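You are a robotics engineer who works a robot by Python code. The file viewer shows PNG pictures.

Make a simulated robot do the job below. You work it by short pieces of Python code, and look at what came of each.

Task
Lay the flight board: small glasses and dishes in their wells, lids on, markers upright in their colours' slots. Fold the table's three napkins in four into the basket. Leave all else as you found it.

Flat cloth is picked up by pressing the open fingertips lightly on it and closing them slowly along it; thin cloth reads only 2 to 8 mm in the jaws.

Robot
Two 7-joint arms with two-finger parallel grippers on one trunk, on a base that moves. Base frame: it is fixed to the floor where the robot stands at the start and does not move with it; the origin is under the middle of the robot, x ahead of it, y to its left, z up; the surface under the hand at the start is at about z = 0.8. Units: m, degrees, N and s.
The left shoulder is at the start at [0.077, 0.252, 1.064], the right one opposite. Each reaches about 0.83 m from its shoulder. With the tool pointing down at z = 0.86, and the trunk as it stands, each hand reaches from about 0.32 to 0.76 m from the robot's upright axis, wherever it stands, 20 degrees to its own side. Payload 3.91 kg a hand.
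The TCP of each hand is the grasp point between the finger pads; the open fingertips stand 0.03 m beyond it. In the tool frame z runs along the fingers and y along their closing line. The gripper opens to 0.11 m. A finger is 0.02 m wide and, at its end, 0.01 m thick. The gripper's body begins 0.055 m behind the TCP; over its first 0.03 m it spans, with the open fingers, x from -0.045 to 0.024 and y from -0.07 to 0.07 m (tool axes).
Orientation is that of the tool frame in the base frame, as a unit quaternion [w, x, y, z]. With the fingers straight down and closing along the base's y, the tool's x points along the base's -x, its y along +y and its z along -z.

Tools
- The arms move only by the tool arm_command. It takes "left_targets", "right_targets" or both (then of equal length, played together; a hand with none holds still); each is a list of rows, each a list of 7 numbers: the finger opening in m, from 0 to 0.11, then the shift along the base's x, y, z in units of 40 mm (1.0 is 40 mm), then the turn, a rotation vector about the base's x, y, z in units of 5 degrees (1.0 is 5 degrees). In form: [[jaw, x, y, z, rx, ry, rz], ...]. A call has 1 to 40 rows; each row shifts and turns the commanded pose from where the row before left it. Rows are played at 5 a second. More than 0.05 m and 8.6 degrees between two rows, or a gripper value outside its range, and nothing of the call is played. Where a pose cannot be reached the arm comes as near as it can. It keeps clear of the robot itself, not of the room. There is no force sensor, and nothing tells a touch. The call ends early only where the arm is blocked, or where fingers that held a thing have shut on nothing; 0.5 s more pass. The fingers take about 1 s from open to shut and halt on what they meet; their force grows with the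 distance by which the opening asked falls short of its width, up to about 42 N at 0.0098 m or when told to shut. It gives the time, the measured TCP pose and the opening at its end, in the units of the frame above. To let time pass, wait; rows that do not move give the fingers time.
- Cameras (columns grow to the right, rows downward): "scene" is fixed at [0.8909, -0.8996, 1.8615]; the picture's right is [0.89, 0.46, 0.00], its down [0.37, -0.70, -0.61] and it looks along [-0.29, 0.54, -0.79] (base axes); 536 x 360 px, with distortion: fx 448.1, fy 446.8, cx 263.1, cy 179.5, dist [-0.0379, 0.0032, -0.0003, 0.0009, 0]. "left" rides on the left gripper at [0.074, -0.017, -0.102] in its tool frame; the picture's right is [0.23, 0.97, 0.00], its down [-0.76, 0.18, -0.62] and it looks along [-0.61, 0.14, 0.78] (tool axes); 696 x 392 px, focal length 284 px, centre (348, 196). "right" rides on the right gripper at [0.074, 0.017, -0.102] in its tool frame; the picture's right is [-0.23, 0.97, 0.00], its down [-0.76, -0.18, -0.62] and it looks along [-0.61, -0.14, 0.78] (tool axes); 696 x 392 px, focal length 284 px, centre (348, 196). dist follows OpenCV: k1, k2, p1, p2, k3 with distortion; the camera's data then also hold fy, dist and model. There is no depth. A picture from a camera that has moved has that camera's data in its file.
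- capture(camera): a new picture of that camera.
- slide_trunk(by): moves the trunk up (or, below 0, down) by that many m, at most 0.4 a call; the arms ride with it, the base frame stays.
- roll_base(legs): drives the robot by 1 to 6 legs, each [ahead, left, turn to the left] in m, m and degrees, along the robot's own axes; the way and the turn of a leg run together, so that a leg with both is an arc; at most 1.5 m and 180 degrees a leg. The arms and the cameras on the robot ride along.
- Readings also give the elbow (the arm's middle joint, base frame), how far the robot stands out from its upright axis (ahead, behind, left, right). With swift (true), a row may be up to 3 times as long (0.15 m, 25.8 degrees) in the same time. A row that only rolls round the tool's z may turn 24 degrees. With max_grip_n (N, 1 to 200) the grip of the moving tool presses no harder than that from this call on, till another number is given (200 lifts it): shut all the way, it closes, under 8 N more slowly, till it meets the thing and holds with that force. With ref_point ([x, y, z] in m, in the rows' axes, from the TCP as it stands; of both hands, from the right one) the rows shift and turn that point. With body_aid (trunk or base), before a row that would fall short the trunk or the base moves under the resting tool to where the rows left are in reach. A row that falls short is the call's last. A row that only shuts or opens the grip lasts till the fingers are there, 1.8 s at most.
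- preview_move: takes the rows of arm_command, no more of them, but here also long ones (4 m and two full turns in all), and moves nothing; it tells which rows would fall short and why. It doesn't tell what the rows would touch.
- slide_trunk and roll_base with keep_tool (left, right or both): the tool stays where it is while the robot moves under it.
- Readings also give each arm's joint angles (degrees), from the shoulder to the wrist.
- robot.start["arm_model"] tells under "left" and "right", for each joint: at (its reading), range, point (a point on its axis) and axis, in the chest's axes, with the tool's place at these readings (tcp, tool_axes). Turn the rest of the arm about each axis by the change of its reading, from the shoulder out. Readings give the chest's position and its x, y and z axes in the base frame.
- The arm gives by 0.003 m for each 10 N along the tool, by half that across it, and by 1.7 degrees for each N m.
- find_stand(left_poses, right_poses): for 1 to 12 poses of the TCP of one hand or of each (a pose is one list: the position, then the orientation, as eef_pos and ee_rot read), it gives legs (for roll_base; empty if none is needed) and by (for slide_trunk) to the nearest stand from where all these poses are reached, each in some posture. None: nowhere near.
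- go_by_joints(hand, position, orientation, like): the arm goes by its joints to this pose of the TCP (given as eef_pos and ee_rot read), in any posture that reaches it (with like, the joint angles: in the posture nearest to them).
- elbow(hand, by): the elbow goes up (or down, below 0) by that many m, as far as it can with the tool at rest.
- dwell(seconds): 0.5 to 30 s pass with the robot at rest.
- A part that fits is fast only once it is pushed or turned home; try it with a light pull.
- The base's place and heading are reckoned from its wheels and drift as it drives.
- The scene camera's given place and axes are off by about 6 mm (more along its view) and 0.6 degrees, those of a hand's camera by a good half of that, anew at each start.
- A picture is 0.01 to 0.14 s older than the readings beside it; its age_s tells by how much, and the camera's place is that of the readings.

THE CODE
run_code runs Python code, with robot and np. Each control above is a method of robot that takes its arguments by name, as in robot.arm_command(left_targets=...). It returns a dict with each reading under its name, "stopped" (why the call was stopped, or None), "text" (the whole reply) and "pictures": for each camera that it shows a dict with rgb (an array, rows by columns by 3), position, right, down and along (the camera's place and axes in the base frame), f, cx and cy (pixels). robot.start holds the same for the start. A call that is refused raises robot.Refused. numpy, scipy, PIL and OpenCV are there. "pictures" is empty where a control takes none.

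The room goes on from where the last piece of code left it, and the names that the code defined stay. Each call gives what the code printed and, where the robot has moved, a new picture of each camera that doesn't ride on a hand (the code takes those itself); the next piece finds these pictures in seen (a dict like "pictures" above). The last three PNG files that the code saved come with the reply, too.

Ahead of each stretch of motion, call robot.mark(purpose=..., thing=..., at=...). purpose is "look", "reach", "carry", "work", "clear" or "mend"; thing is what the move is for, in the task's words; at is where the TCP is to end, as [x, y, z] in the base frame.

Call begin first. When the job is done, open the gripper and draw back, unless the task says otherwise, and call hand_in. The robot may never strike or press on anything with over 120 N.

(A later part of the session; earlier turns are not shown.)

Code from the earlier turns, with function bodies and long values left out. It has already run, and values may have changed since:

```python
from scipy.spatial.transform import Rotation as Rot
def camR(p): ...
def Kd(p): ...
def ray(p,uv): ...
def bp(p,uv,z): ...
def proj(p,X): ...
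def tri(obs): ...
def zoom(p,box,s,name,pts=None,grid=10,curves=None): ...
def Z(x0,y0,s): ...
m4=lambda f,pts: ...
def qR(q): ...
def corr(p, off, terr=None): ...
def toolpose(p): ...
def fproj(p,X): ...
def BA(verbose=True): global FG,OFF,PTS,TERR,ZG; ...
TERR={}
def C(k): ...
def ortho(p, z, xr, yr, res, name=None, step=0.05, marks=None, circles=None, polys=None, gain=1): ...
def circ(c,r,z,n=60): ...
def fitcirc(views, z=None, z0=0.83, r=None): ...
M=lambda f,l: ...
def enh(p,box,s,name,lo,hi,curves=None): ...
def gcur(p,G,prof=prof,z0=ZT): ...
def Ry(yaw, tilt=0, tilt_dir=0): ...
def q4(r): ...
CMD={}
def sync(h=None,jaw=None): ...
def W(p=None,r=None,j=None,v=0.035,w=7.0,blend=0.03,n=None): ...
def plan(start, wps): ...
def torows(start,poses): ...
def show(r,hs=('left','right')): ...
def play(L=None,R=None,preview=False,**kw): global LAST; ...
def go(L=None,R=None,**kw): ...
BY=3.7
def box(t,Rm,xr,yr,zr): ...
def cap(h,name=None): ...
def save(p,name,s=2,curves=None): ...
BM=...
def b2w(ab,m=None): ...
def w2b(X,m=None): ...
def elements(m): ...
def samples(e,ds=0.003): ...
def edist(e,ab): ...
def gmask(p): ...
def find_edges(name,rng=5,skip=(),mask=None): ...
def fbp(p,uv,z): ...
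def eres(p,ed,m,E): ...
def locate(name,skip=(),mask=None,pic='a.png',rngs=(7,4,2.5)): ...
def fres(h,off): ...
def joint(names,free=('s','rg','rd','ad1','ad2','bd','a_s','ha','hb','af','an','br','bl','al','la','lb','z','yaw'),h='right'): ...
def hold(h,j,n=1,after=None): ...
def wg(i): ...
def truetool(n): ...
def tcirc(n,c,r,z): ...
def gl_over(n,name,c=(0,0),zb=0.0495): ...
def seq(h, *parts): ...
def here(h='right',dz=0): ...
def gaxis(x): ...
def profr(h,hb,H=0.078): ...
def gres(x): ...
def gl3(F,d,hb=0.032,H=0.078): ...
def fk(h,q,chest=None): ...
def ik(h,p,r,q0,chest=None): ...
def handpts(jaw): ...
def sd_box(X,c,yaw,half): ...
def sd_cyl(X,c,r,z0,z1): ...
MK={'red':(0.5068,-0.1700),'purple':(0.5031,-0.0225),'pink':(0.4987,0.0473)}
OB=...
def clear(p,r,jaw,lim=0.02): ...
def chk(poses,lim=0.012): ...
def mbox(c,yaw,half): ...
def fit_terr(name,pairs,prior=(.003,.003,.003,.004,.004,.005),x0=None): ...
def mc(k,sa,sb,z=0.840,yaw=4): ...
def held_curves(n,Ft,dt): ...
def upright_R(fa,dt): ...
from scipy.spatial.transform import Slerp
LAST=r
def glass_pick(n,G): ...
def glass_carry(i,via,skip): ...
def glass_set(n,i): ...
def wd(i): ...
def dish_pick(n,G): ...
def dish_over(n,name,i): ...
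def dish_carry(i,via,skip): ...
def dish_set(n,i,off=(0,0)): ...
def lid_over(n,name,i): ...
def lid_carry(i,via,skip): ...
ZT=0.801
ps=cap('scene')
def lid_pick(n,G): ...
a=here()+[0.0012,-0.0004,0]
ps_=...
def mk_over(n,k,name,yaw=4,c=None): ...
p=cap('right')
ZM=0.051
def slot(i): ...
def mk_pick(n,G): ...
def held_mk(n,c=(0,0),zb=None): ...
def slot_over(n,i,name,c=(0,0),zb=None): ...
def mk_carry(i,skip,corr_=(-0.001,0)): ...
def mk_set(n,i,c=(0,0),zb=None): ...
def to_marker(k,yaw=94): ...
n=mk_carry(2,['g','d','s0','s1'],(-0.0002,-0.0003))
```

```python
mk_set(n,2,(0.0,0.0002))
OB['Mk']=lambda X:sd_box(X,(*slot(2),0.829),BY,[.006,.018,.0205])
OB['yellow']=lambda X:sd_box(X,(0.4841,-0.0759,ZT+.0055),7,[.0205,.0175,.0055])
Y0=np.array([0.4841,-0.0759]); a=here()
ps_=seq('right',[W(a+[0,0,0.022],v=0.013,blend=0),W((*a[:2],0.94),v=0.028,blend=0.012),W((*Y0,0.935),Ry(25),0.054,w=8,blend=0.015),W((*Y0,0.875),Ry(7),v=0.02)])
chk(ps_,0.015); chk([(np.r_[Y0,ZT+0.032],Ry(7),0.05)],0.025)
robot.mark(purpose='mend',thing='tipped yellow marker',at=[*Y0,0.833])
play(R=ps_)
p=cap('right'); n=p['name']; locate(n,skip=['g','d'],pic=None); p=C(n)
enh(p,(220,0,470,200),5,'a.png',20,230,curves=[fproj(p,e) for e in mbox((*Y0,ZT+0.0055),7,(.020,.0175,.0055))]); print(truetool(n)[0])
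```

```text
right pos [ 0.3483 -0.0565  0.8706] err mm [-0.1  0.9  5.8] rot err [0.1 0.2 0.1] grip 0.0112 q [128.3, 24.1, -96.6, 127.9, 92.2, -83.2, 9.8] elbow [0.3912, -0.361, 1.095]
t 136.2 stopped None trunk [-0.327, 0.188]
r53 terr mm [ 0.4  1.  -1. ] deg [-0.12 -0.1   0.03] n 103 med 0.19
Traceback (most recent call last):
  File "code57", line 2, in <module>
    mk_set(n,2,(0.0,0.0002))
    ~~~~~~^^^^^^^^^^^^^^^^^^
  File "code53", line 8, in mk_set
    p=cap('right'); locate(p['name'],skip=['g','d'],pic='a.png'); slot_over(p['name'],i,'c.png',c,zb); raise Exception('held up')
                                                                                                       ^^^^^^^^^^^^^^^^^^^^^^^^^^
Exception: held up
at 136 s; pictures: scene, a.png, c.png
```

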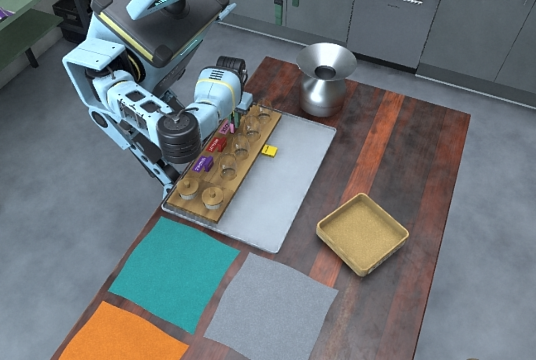

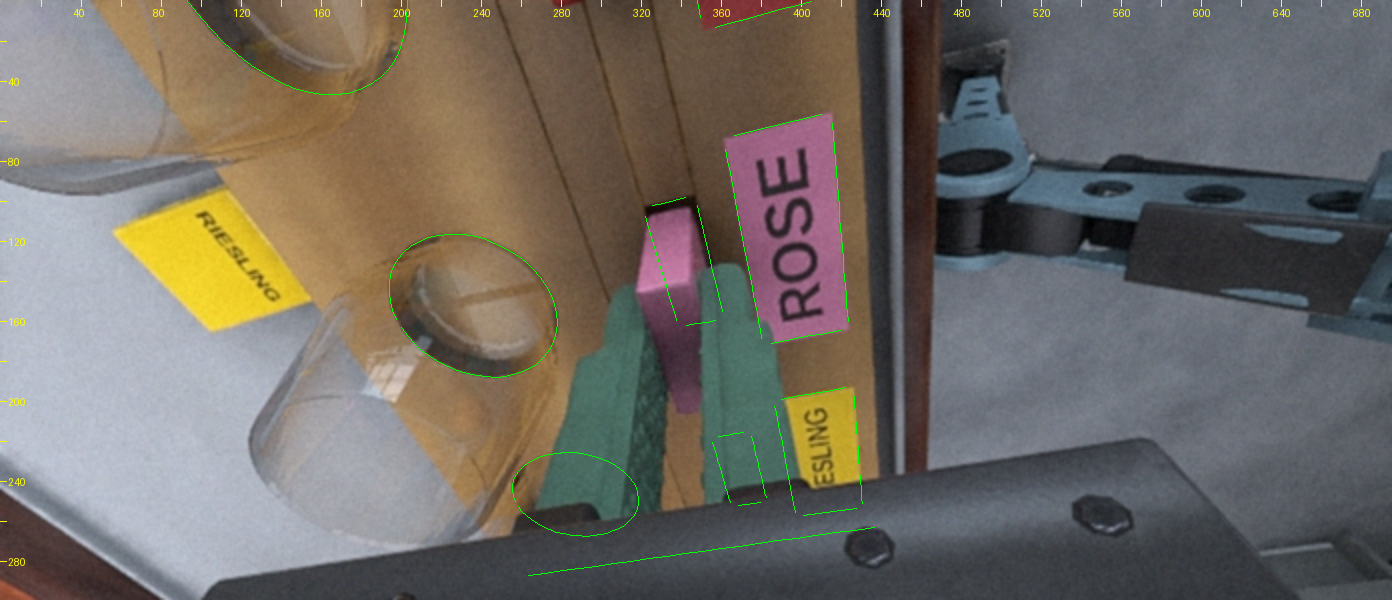

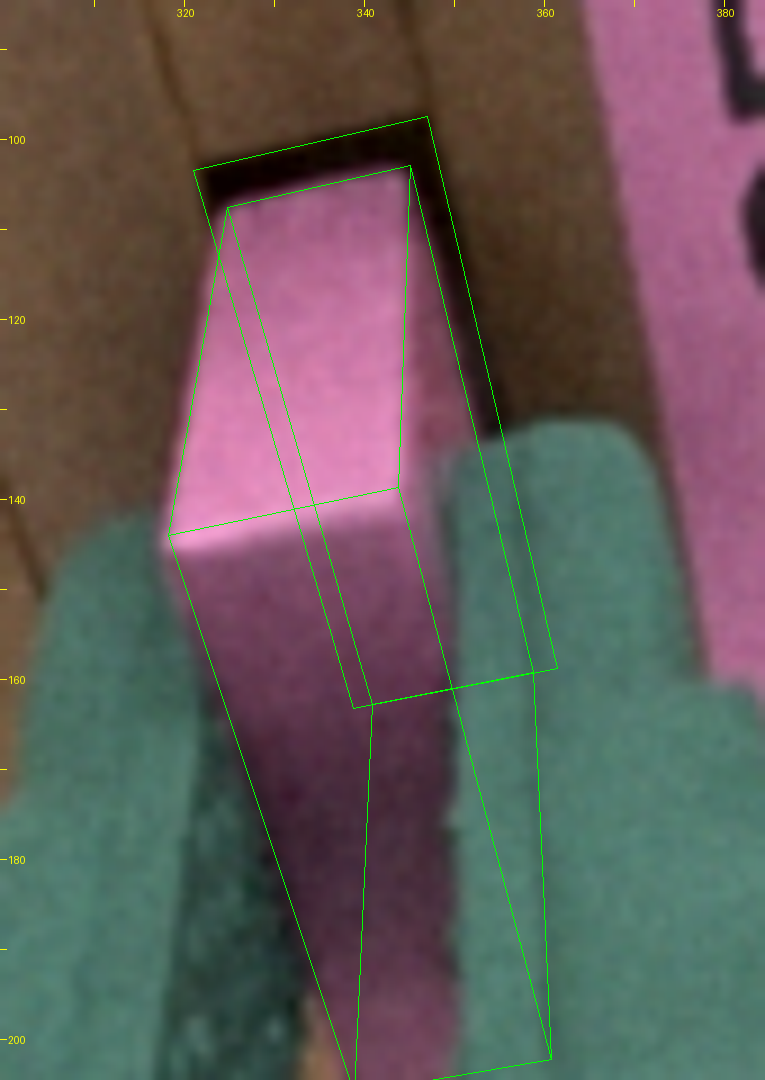

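```python
a=here()+[-0.0001,-0.0013,0]
robot.mark(purpose='mend',thing='pink marker',at=[*a[:2],0.861])
go(R=[W((*(a[:2]+[0,0.0008]),0.8712),v=0.004,blend=0),W((*a[:2],0.8714),n=1,blend=0),W((*a[:2],0.8648),v=0.003)])
p=cap('right'); n=p['name']; m=np.zeros((392,696),bool); m[100:,315:365]=True; locate(n,skip=['g','d','s0','s1'],pic=None,mask=m); slot_over(n,2,'c.png')
t,Rm=truetool(n); print(t+Rm@[0,0,ZM],slot(2))
```

```text
right pos [ 0.3481 -0.0581  0.8658] err mm [-0.2  0.6  1. ] rot err [-0.3 -0.  -0. ] grip 0.0112 q [128.0, 24.1, -97.1, 128.2, 91.4, -83.3, 10.1] elbow [0.3909, -0.3601, 1.092]
t 137.5 stopped None trunk [-0.327, 0.188]
r54 terr mm [ 0.3  1.2 -0.9] deg [-0.07 -0.19  0.01] n 92 med 0.17
[ 0.348  -0.0582  0.8139] [ 0.3479 -0.057 ]
at 138 s; pictures: scene, c.png
```

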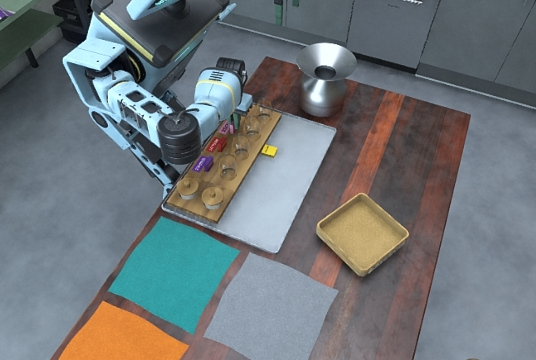

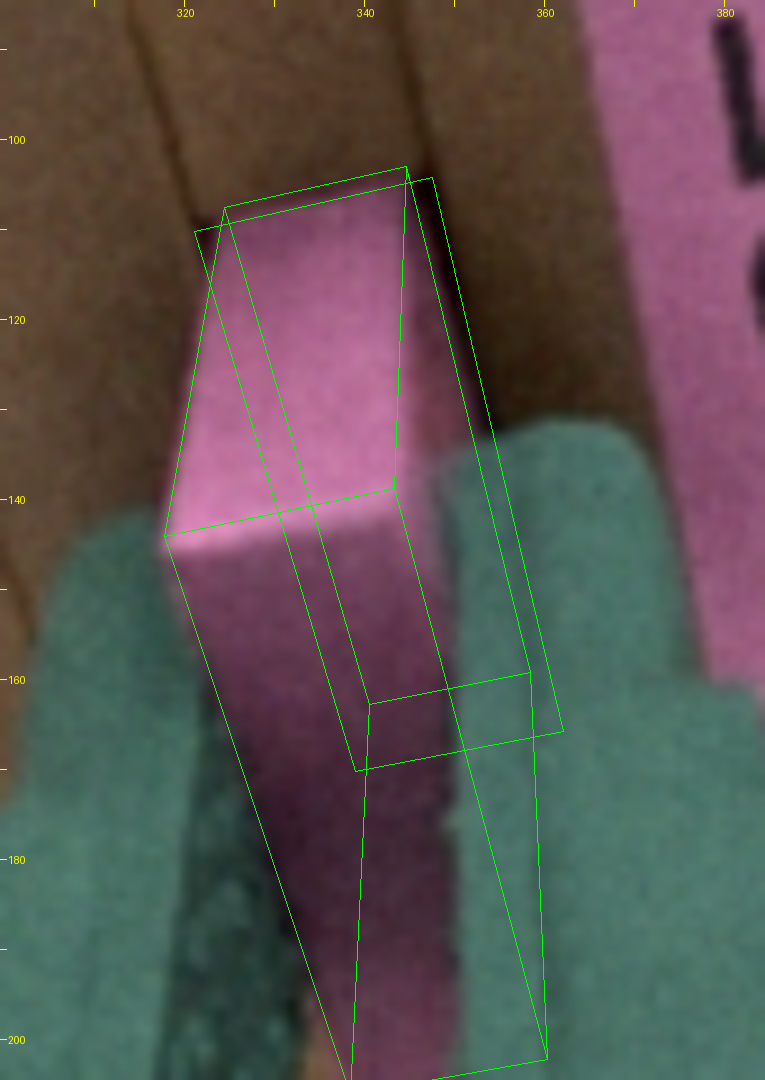

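```python
robot.mark(purpose='carry',thing='pink marker',at=[*a[:2],0.861])
go(R=[W((*a[:2],0.8592),v=0.003)])
assert LAST['right_eef_pos'][2]<0.8625
robot.mark(purpose='clear',thing='pink marker',at=[*a[:2],0.94])
play(R=seq('right',0.021))
OB['Mk']=lambda X:sd_box(X,(*slot(2),0.829),BY,[.006,.018,.0205])
OB['yellow']=lambda X:sd_box(X,(0.4841,-0.0759,ZT+.0055),7,[.0205,.0175,.0055])
Y0=np.array([0.4841,-0.0759]); a=here()
ps_=seq('right',[W(a+[0,0,0.022],v=0.013,blend=0),W((*a[:2],0.94),v=0.028,blend=0.012),W((*Y0,0.935),Ry(25),0.054,w=8,blend=0.015),W((*Y0,0.875),Ry(7),v=0.02)])
chk(ps_,0.015); chk([(np.r_[Y0,ZT+0.032],Ry(7),0.05)],0.025)
robot.mark(purpose='mend',thing='tipped yellow marker',at=[*Y0,0.833])
play(R=ps_)
p=cap('right'); n=p['name']; TERR[n]=np.array([0,0.001,0,0,0,0.]); p=C(n)
enh(p,(220,0,470,200),5,'a.png',20,230,curves=[fproj(p,e) for e in mbox((*Y0,ZT+0.0055),7,(.020,.018,.0055))]+[fproj(p,b2w([(BM['af'],0),(BM['af'],0.3)]))]); print(truetool(n)[0])
```

```text
right pos [ 0.3479 -0.0579  0.8607] err mm [-0.4  0.8  1.5] rot err [-0.3 -0.  -0. ] grip 0.0112 q [127.4, 24.0, -97.6, 128.2, 90.5, -83.0, 10.2] elbow [0.392, -0.3601, 1.0889]
t 138.2 stopped None trunk [-0.327, 0.188]
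right pos [ 0.3478 -0.0579  0.8602] err mm [-0.5  0.8  1. ] rot err [-0.3 -0.  -0. ] grip 0.0208 q [127.3, 24.0, -97.6, 128.2, 90.4, -83.0, 10.2] elbow [0.392, -0.3601, 1.0889]
t 138.7 stopped None trunk [-0.327, 0.188]
clearances mm {'fing/G2': 7.6, 'fing/Mk': 4.1}
clearances mm {'fing/tray': 2.0, 'fing/board': 13.0, 'fing/yellow': 7.5, 'body/G2': 15.8, 'body/G3': 20.8}
right pos [ 0.4837 -0.0748  0.8754] err mm [-0.4  1.1  0.4] rot err [-0.2  0.1  0.2] grip 0.0544 q [131.3, 24.8, -100.5, 103.5, 96.5, -81.8, 70.2] elbow [0.388, -0.365, 1.1069]
t 142.4 stopped None trunk [-0.327, 0.188]
[ 0.4836 -0.0739  0.8755]
at 142 s; pictures: scene, a.png
```

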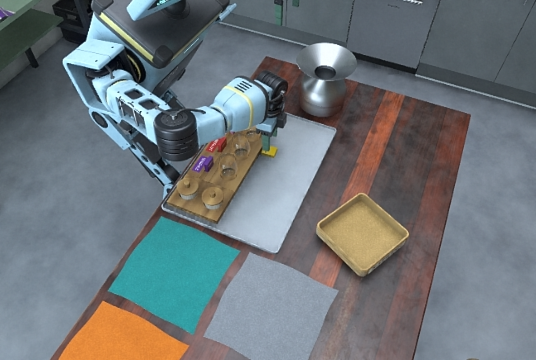

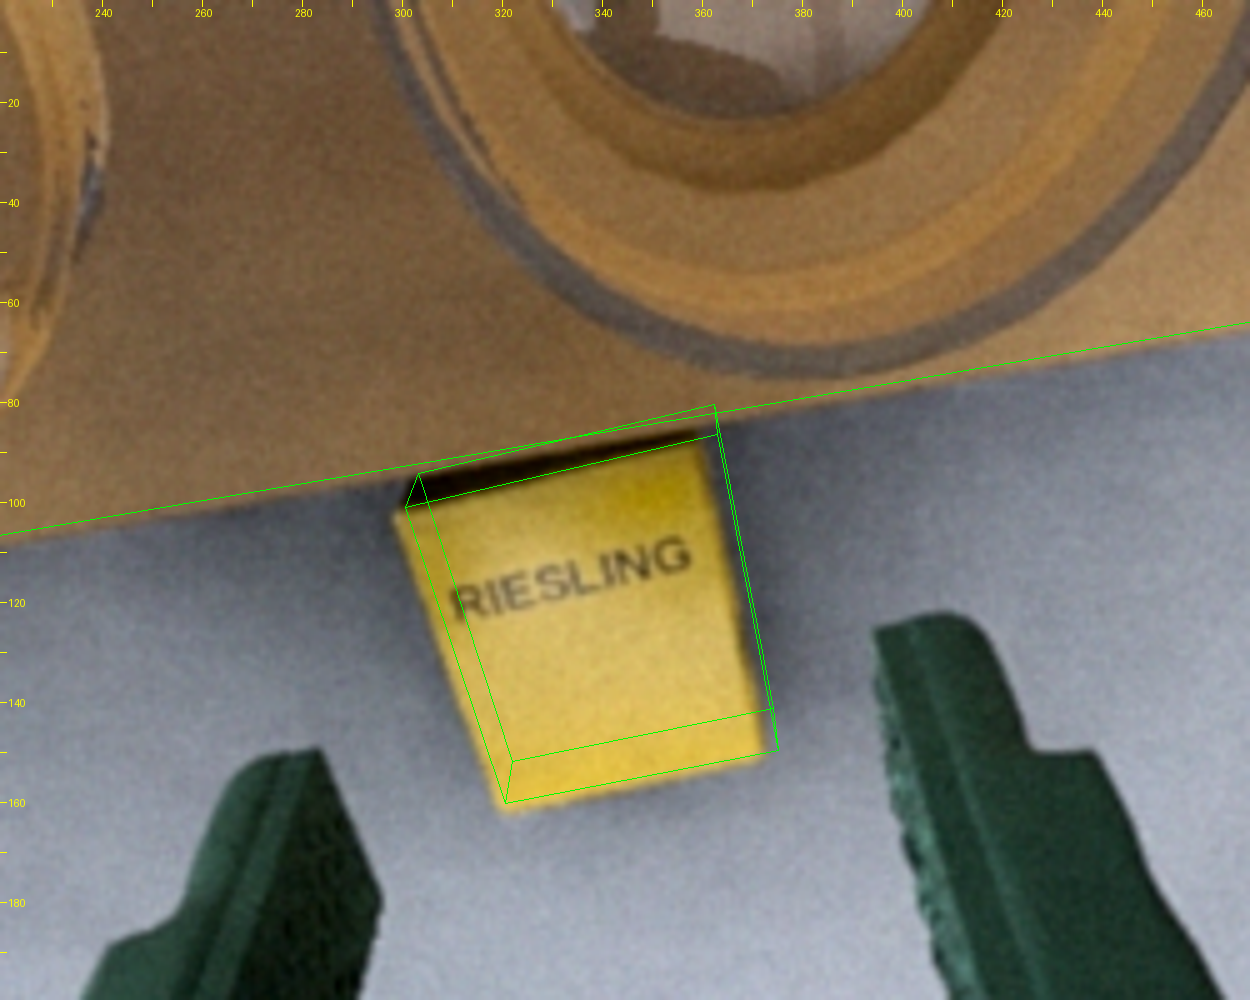

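```python
OBY=OB.pop('yellow')
OB['rim']=lambda X:sd_box(X,(*b2w([0.232,0.07])[0,:2],0.803),BY,[.006,.25,.007])
OB['basket']=lambda X:sd_box(X,(0.84,-0.226,0.813),-23,[.092,.092,.02])
az1=40; Y1=np.array([0.595,-0.10]); tl=40
u1=np.array([np.cos(np.radians(az1)),np.sin(np.radians(az1)),0])
Rt=Ry(az1,tl,az1); apex=np.r_[Y1,ZT+0.0015]-0.004*u1; pt=apex-Rt.apply([0.01,0,0.03])
print('tilted',pt,clear(pt,Rt,0.046,0.03))
cM=Rt.inv().apply(np.r_[Y1,ZT+0.0055]-pt)   # marker centre in tool
az2=-5; Rs=Ry(az2,90-tl,az2+180); Y2=np.array([0.545,-0.085]); pS=np.r_[Y2,ZT+0.020]-Rs.apply(cM)
print('stand',pS,clear(pS,Rs,0.05,0.03), Rs.apply(Rt.inv().apply(-u1)))
qq=np.array(LAST['right_joint angles'])
for a_,b_ in[(pt,Rt),(pS,Rs)]:
    qq,e=ik('right',a_,b_,qq); print(qq.round(0),round(e,1),fk('right',qq)[2][[3,5]].round(2).tolist())
play(R=seq('right',[W((*Y1,0.84),Ry(az1)),W(pt,Rt),W(pS+[0,0,0.04],Rs),W(pS)]),preview=True);
```

```text
tilted [ 0.583  -0.11    0.8319] {'fing/tray': np.float64(1.5), 'fing/rim': np.float64(19.0), 'cam/board': np.float64(21.1), 'cam/G1': np.float64(13.0), 'cam/G3': np.float64(19.4)}
stand [ 0.5703 -0.0872  0.8366] {'fing/tray': np.float64(8.7), 'body/rim': np.float64(27.5)} [-0.  0.  1.]
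[ 122.   41. -105.  108.   59.  -42.   41.] 0.0 [[0.35, -0.45, 1.05], [0.49, -0.19, 0.98]]
[ 122.   -7. -144.   21.  163. -114.   27.] 13.0 [[0.4, -0.19, 1.04], [0.69, -0.11, 0.97]]
right hand would fall short: row 24, 25 (row 24: joint 6 at its end (1 is at the shoulder); short by 0.003 m and 5.0 degrees; no clear posture reaches the last pose from here; it does with the base 0.1 m ahead and 0.0 to the left; it does with the tool turned by [12.0, -22.0, -16.0] degrees about the base axes; with body_aid the robot looks for a place from which the rows are in reach)
at 142 s; pictures: scene
```

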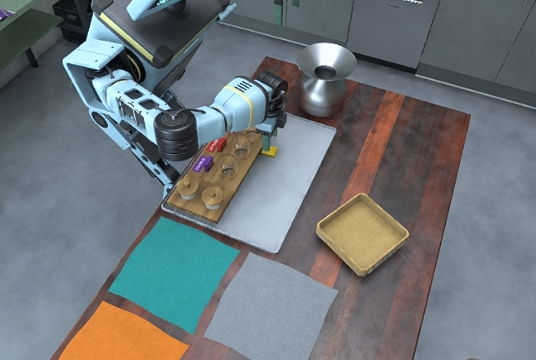

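```python
az1=42; Y1=np.array([0.602,-0.085]); tl=42
u1=np.array([np.cos(np.radians(az1)),np.sin(np.radians(az1)),0])
Rt=Ry(az1,tl,az1); apex=np.r_[Y1,ZT+0.0015]-0.004*u1; pt=apex-Rt.apply([0.01,0,0.03])
print('tilted',pt,clear(pt,Rt,0.046,0.03))
cM=Rt.inv().apply(np.r_[Y1,ZT+0.0055]-pt)
az2=-55; Rs=Ry(az2,90-tl,az2+180); Y2=np.array([0.535,-0.105]); pS=np.r_[Y2,ZT+0.020]-Rs.apply(cM)
print('stand',pS,clear(pS,Rs,0.05,0.03))
qq=np.array(LAST['right_joint angles'])
for a_,b_ in[(pt,Rt),(pS,Rs)]:
    qq,e=ik('right',a_,b_,qq); print(qq.round(0),round(e,1),fk('right',qq)[2][[3,5]].round(2).tolist())
play(R=seq('right',[W((*Y1,0.84),Ry(az1)),W(pt,Rt),W(pS+[0,0,0.04],Rs),W(pS)]),preview=True);
```

```text
tilted [ 0.5896 -0.0961  0.8315] {'fing/tray': np.float64(1.5), 'fing/rim': np.float64(11.6), 'cam/board': np.float64(16.6), 'cam/G1': np.float64(25.4), 'cam/G3': np.float64(18.4)}
stand [ 0.5493 -0.1255  0.8376] {'fing/tray': np.float64(9.1)}
[ 121.   40. -104.  106.   59.  -40.   40.] 0.0 [[0.35, -0.44, 1.05], [0.5, -0.18, 0.97]]
[111.  32. -89.  69. 131. -83.  86.] 0.0 [[0.37, -0.4, 1.01], [0.63, -0.24, 0.96]]
every row is in reach
at 142 s; pictures: scene
```

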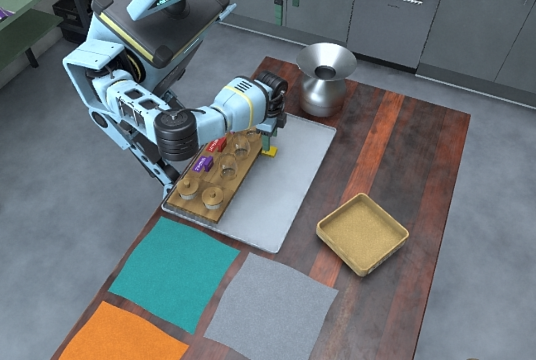

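```python
a=here()+[0.0013,-0.0034,0]
play(R=seq('right',[W((*a[:2],0.848),j=0.052,v=0.014,blend=0),W((*a[:2],0.8332),j=0.048,v=0.008)],0.0,0.0,0.0),max_grip_n=25)
assert 0.032<LAST['right_grip_width']<0.038
ps_=seq('right',[W((*(a[:2]+[0.004,0.0005]),0.848),v=0.007,blend=0.005),W((*(Y1+[0.0008,-0.001]),0.848),Ry(az1),v=0.028,blend=0.004),W((*(Y1+[0.0008,-0.001]),0.8335),v=0.006)],0.05)
chk([(a_,b,0.036) for a_,b,c in ps_],0.015)
play(R=ps_)
p=cap('right'); n=p['name']; TERR[n]=np.array([-0.0005,0.0013,0.0003,0,0,0.]); p=C(n)
enh(p,(260,80,430,220),7,'a.png',20,230,curves=[fproj(p,e) for e in mbox((*Y1,ZT+0.0055),az1,(.020,.018,.0055))]); print(truetool(n)[0])
```

```text
right pos [ 0.4849 -0.0785  0.834 ] err mm [-0.5  0.8  0.8] rot err [-0.2  0.1  0.2] grip 0.0352 q [127.6, 24.7, -103.5, 103.0, 92.4, -78.2, 70.3] elbow [0.3902, -0.3651, 1.086]
t 144.8 stopped None trunk [-0.327, 0.188]
clearances mm {'fing/tray': 2.5, 'fing/rim': 13.0}
right pos [ 0.6027 -0.0856  0.8339] err mm [-0.1  0.4  0.4] rot err [-0.   0.1 -0.1] grip 0.05 q [124.2, 16.3, -100.5, 72.0, 94.9, -81.2, 13.1] elbow [0.4052, -0.317, 1.0691]
t 147.3 stopped None trunk [-0.327, 0.188]
[ 0.6019 -0.0841  0.8342]
at 147 s; pictures: scene, a.png
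```

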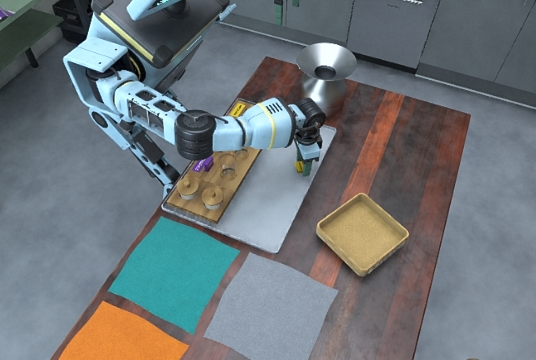

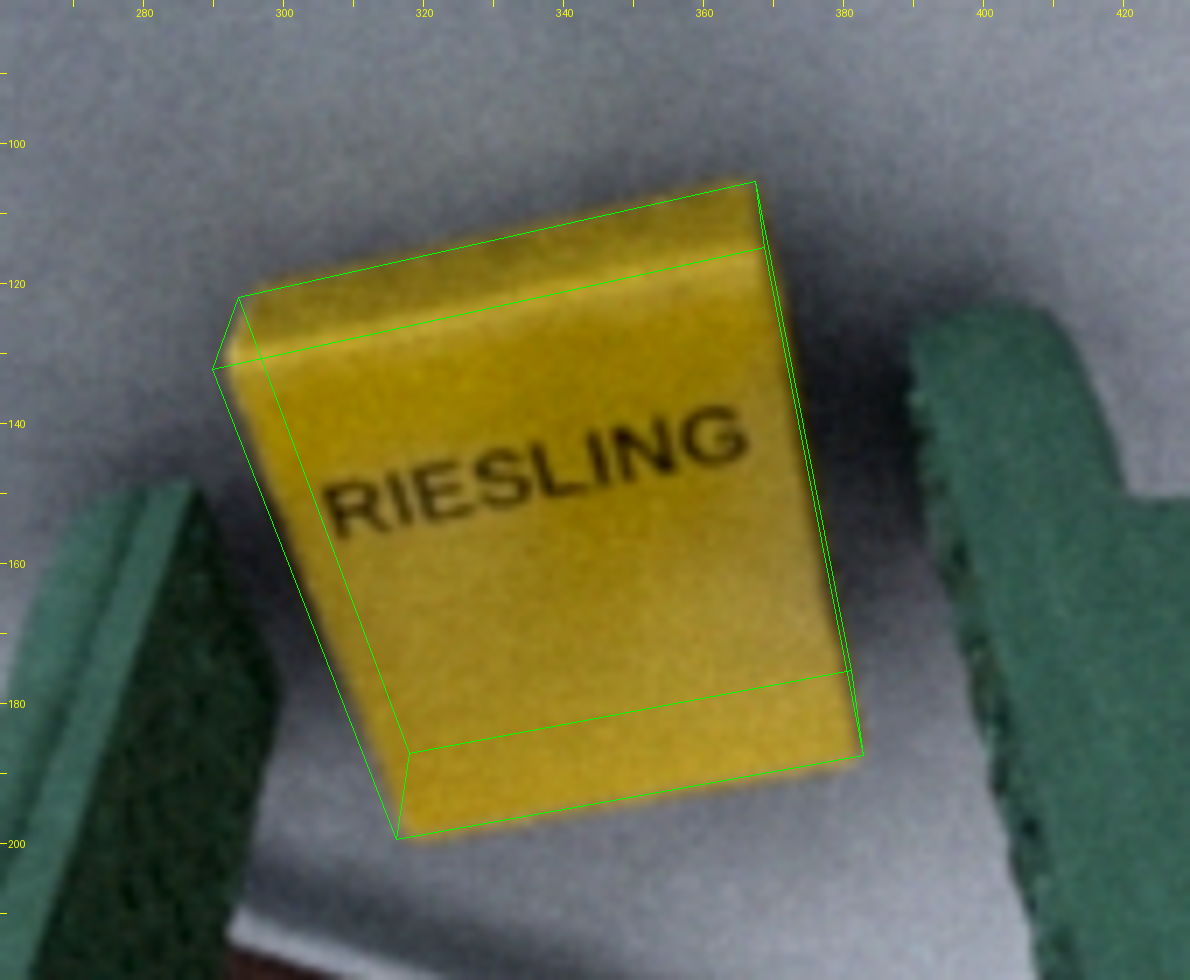

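```python
tgt=pt+[0.002,-0.0013,0.0015]
c0=np.array([0.01,0,0.03]); A0=here()+CMD['right'][1].apply(c0); A1=tgt+Rt.apply(c0)+[0,0,0.002]
ps_=[]
for k in range(1,8):
    s_=k/7; r=Ry(az1,tl*s_,az1); ps_.append((A0+(A1-A0)*s_+[0,0,0.002*np.sin(np.pi*s_)]-r.apply(c0),r,0.05))
chk(ps_,0.02); play(R=ps_)
p=cap('right'); n=p['name']; TERR[n]=np.array([-0.0019,0.0013,-0.0015,0,0,0.]); p=C(n)
enh(p,(260,60,430,200),7,'a.png',20,230,curves=[fproj(p,e) for e in mbox((*Y1,ZT+0.0055),az1,(.020,.0177,.0055))]); print(truetool(n)[0],pt)
```

```text
clearances mm {'fing/tray': 3.7, 'fing/rim': 7.3}
right pos [ 0.5917 -0.0966  0.8358] err mm [0.1 0.8 0.8] rot err [ 0.  -0.1  0.2] grip 0.05 q [116.7, 40.5, -97.8, 105.7, 59.5, -43.3, 35.6] elbow [0.348, -0.446, 1.0331]
t 149.2 stopped None trunk [-0.327, 0.188]
[ 0.5897 -0.0953  0.8345] [ 0.5896 -0.0961  0.8315]
at 149 s; pictures: scene, a.png
```

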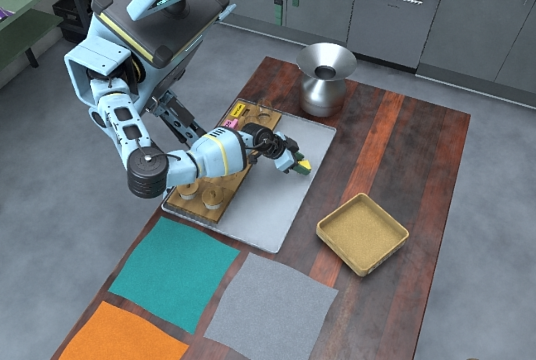

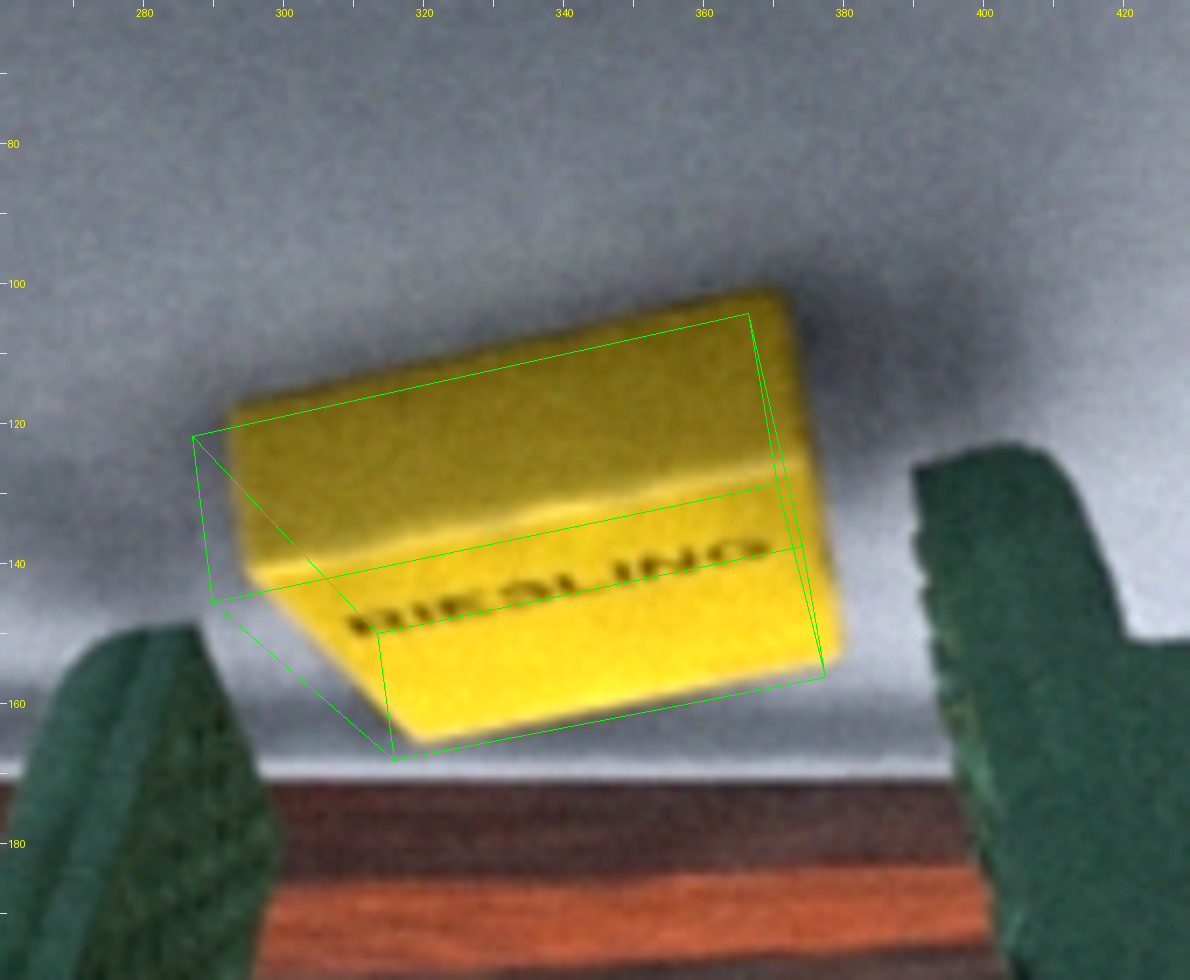

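```python
a=here()+[-0.0009,0.001,-0.0043]
play(R=seq('right',[W(a,j=0.046,v=0.003)],0.0,0.0,0.0),max_grip_n=25)
assert 0.032<LAST['right_grip_width']<0.038
p=cap('right'); n_y=p['name']
a=here(); M0=a+Rt.apply(cM); M1=np.r_[Y2,ZT+0.020+0.02]
ps_=seq('right',[W(a+[0,0,0.008],v=0.005,blend=0.004),W(a+[0,0,0.03],v=0.013)])
sl=Slerp([0,1],Rot.concatenate([Rt,Rs])); N_=19
for k in range(1,N_+1):
    s_=k/N_; s_=0.7*s_+0.3*(3*s_**2-2*s_**3); r=sl(s_); B=(M0+[0,0,0.03])*(1-s_)+M1*s_+[0,0,0.03*np.sin(np.pi*s_)]; ps_.append((B-r.apply(cM),r,0.0))
chk([(a_,b,0.036) for a_,b,c in ps_],0.025); play(R=ps_)
p=cap('right'); n=p['name']; locate(n,skip=['g','d','s0','s1','s2'],pic='b.png'); p=C(n)
t,Rm=truetool(n); Mc=t+Rm@cM; print('marker centre',Mc)
MB=[np.array([Rt.inv().apply(e_-pt) for e_ in e]) for e in mbox((*Y1,ZT+0.0055),az1,(.020,.0177,.0055))]
enh(p,(260,60,430,200),7,'a.png',20,230,curves=[fproj(p,e@Rm.T+t) for e in MB])
```

```text
right pos [ 0.5905 -0.0956  0.831 ] err mm [-0.2  0.8  0.3] rot err [0.  0.1 0.1] grip 0.0348 q [116.7, 40.3, -98.8, 105.5, 58.7, -42.4, 36.6] elbow [0.3479, -0.444, 1.033]
t 150.9 stopped None trunk [-0.327, 0.188]
clearances mm {'fing/tray': 4.8, 'fing/rim': 15.1, 'cam/board': 20.1, 'cam/G3': 15.3}
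right pos [ 0.5496 -0.1255  0.858 ] err mm [ 0.3 -0.   0.4] rot err [0.3 0.1 0.2] grip 0.0348 q [114.2, 32.2, -90.3, 69.5, 133.9, -83.8, 86.5] elbow [0.372, -0.404, 1.022]
t 155.9 stopped None trunk [-0.327, 0.188]
r59 terr mm [-1.6  1.3 -2.5] deg [ 0.35 -0.05 -0.02] n 122 med 0.33
marker centre [ 0.5343 -0.1034  0.8393]
at 156 s; pictures: scene, b.png, a.png
```

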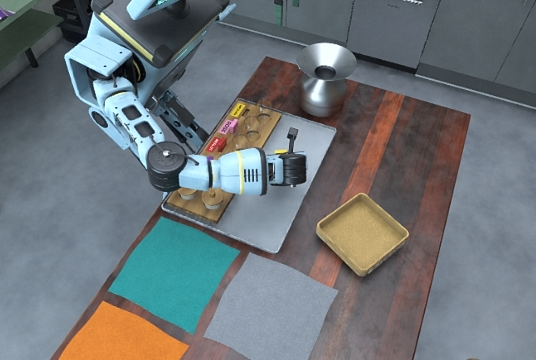

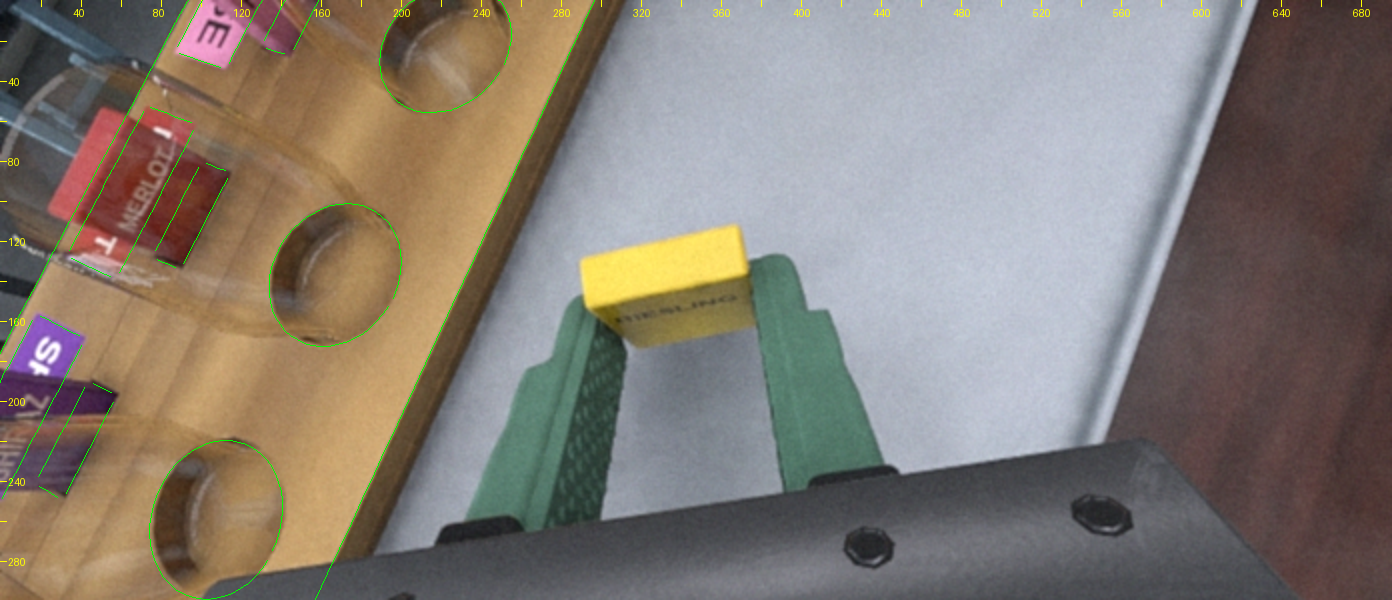

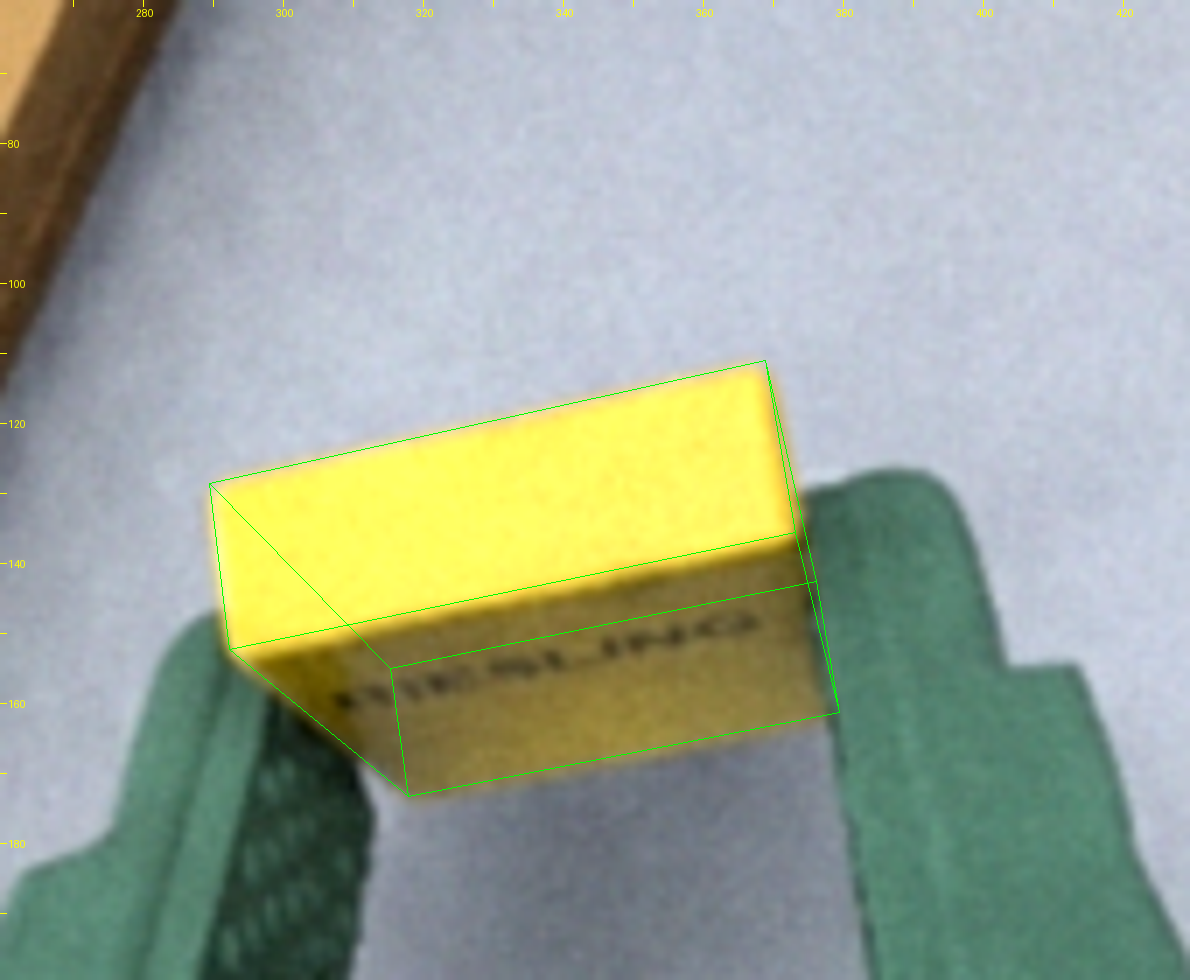

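```python
a=here()
go(R=[W(a-[0,0,0.011],v=0.007,blend=0),W(a-[0,0,0.0192],v=0.003)])
play(R=seq('right',[W(a-[0,0,0.0183],n=1)],0.056))
MK['yellow']=(Mc[0],Mc[1]); OB['yellow']=lambda X:sd_box(X,(*MK['yellow'],0.821),-55,[.006,.018,.0205])
a=here(); g=np.array(MK['yellow'])+[0.0003,-0.0013]
ps_=seq('right',[W(a+[0.006,-0.008,0.022],v=0.012,blend=0.008),W(a+[0.002,-0.002,0.056],v=0.02,blend=0.01),W((*g,0.888),Ry(35),0.034,w=7.5)])
chk(ps_,0.015); play(R=ps_)
p=cap('right'); n=p['name']; TERR[n]=np.array([-0.0002,0.0013,0.0004,0,0,0.]); mk_over(n,'yellow','a.png',yaw=-55); print(truetool(n)[0],MK['yellow'])
```

```text
right pos [ 0.5491 -0.1253  0.8396] err mm [-0.2  0.2  1.2] rot err [ 0.2 -0.   0.5] grip 0.0348 q [112.3, 31.7, -90.4, 68.5, 132.9, -83.0, 85.0] elbow [0.3711, -0.401, 1.013]
t 157.2 stopped None trunk [-0.327, 0.188]
right pos [ 0.5489 -0.1251  0.8396] err mm [-0.4  0.4  0.3] rot err [ 0.3 -0.   0.1] grip 0.056 q [112.3, 31.8, -90.3, 68.8, 132.8, -82.7, 85.3] elbow [0.3711, -0.4021, 1.0131]
t 157.8 stopped None trunk [-0.327, 0.188]
clearances mm {'fing/yellow': 9.8}
right pos [ 0.5345 -0.1042  0.8895] err mm [-0.1  0.5  1.5] rot err [-0.1 -0.   0.2] grip 0.034 q [127.8, 26.6, -95.2, 93.8, 94.9, -87.2, 31.6] elbow [0.386, -0.3741, 1.0932]
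t 161.8 stopped None trunk [-0.327, 0.188]
[ 0.5338 -0.103   0.8899] (np.float64(0.5343400895324886), np.float64(-0.10342837880080709))
at 162 s; pictures: scene, a.png
```

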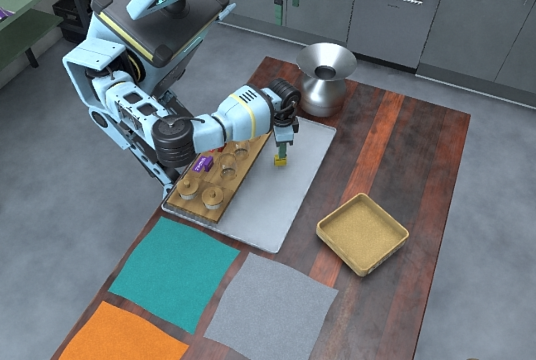

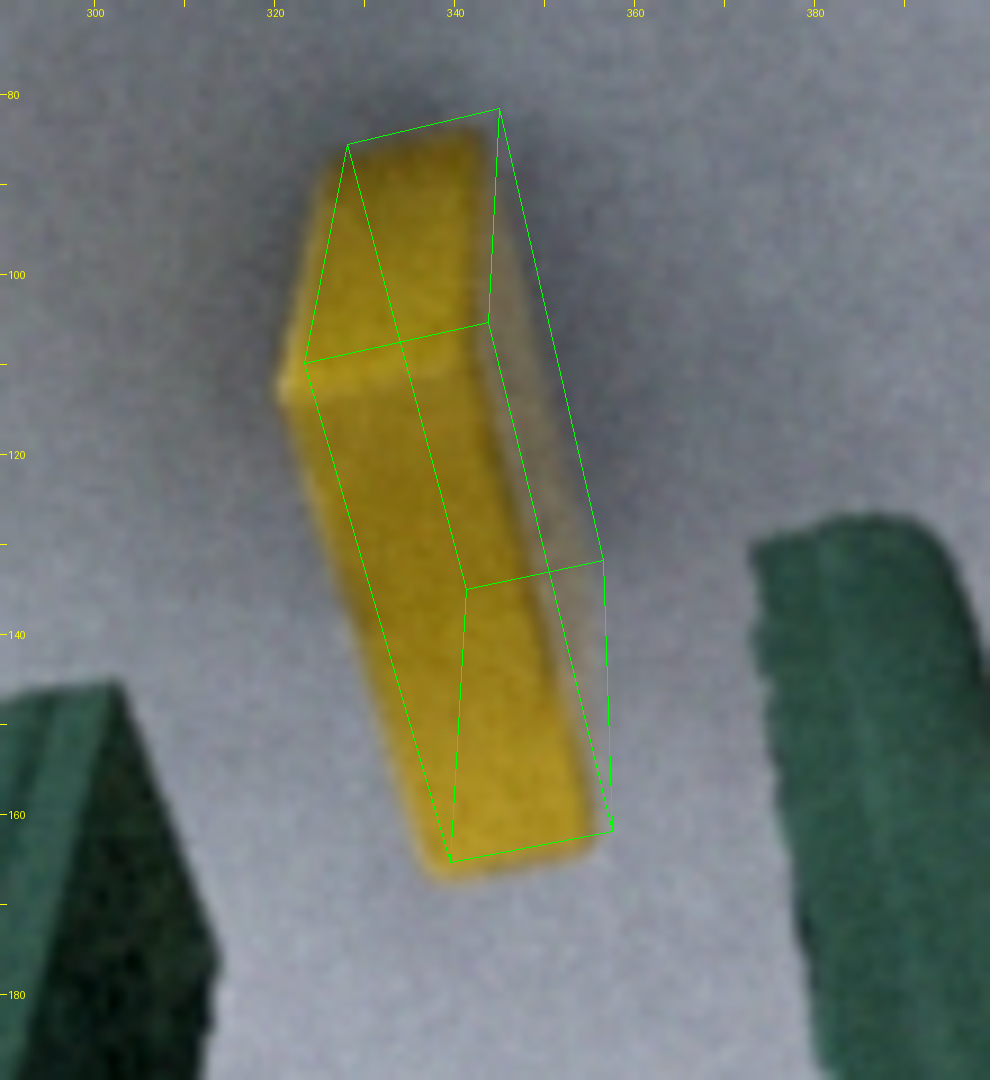

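```python
del OB['yellow']
robot.mark(purpose='reach',thing='yellow marker',at=[0.536,-0.104,0.852])
mk_pick(n,(0.5361,-0.1041))
n=mk_carry(3,['g','d','s0','s1','s2'],(0.0003,-0.0015))
```

```text
right pos [ 0.5367 -0.1061  0.8509] err mm [-0.3 -0.3  0.8] rot err [-0.1  0.1  0.2] grip 0.0112 q [123.9, 26.5, -96.5, 93.2, 91.4, -84.4, 31.3] elbow [0.3878, -0.374, 1.0709]
t 164.5 stopped None trunk [-0.327, 0.188]
clearances mm {}
marker clearance {'G1': 117, 'G2': 25, 'G3': 54, 'G4': 25, 'D0': 241, 'D1': 195}
right pos [0.3427 0.0262 0.876 ] err mm [-0.1 -0.1  0.5] rot err [-0.2 -0.  -0.1] grip 0.0108 q [127.1, 8.8, -93.7, 117.2, 93.1, -85.4, 14.5] elbow [0.409, -0.2729, 1.0899]
t 168.7 stopped None trunk [-0.327, 0.188]
r61 terr mm [-0.2  0.9 -0.6] deg [-0.01 -0.01 -0.02] n 86 med 0.02
bottom [0.3421 0.0262 0.8245] slot [0.3425 0.0278] yaw 3.452708849142212 3.5866774901481486
at 169 s; pictures: scene, a.png, b.png
```

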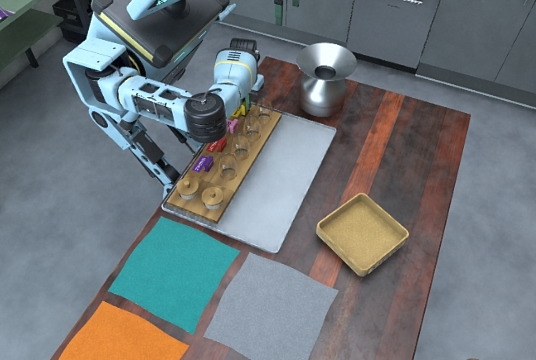

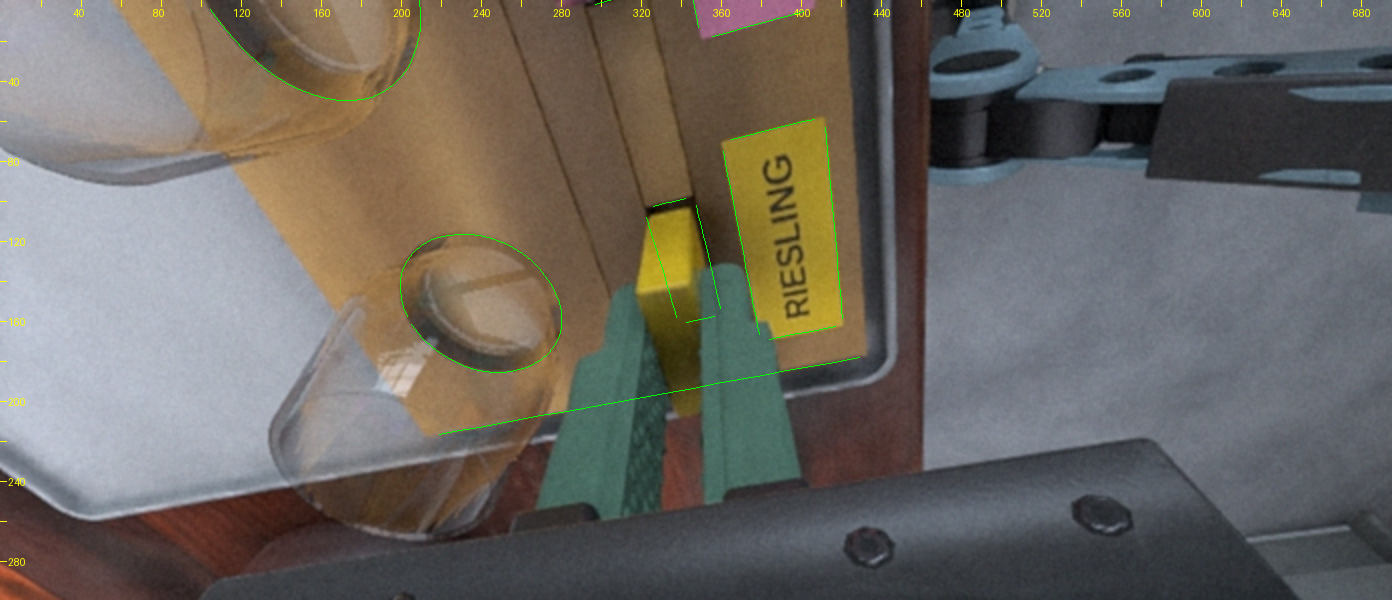

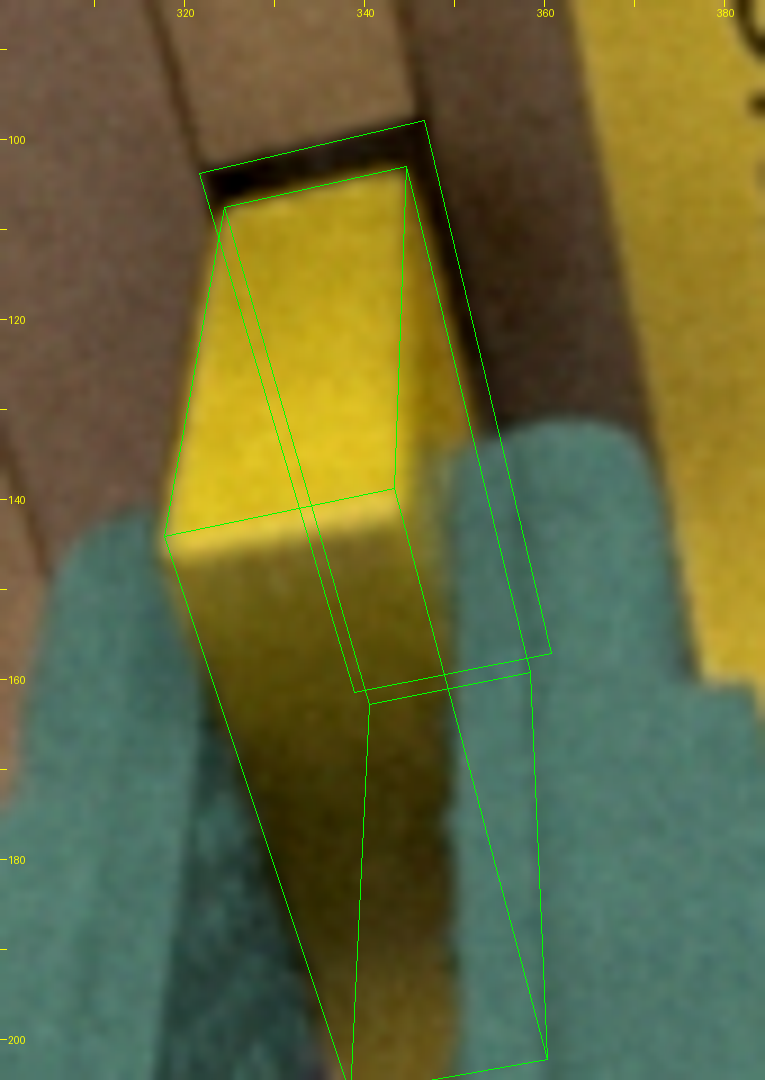

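```python
mk_set(n,3,(-0.0013,0.0))
a=here()
go(R=[W(a+[0,0,0.022],v=0.013,blend=0),W((*a[:2],0.955),v=0.028)])
OB['My']=lambda X:sd_box(X,(*slot(3),0.829),BY,[.006,.018,.0205])
p=cap('right'); save(p,'a.png'); ps=cap('scene'); zoom(ps,(155,85,345,265),6,'b.png')
print(LAST['text'])
```

```text
right pos [0.3439 0.027  0.8695] err mm [0.5 0.4 5.5] rot err [-0.2 -0.2 -0.1] grip 0.0108 q [126.4, 8.7, -94.4, 117.0, 91.9, -84.9, 14.5] elbow [0.409, -0.2731, 1.0861]
t 169.7 stopped None trunk [-0.327, 0.188]
r62 terr mm [-0.1  1.  -0.6] deg [-0.03  0.03  0.02] n 95 med 0.22
Traceback (most recent call last):
  File "code67", line 2, in <module>
    mk_set(n,3,(-0.0013,0.0))
    ~~~~~~^^^^^^^^^^^^^^^^^^^
  File "code53", line 8, in mk_set
    p=cap('right'); locate(p['name'],skip=['g','d'],pic='a.png'); slot_over(p['name'],i,'c.png',c,zb); raise Exception('held up')
                                                                                                       ^^^^^^^^^^^^^^^^^^^^^^^^^^
Exception: held up
at 170 s; pictures: scene, a.png, c.png
```

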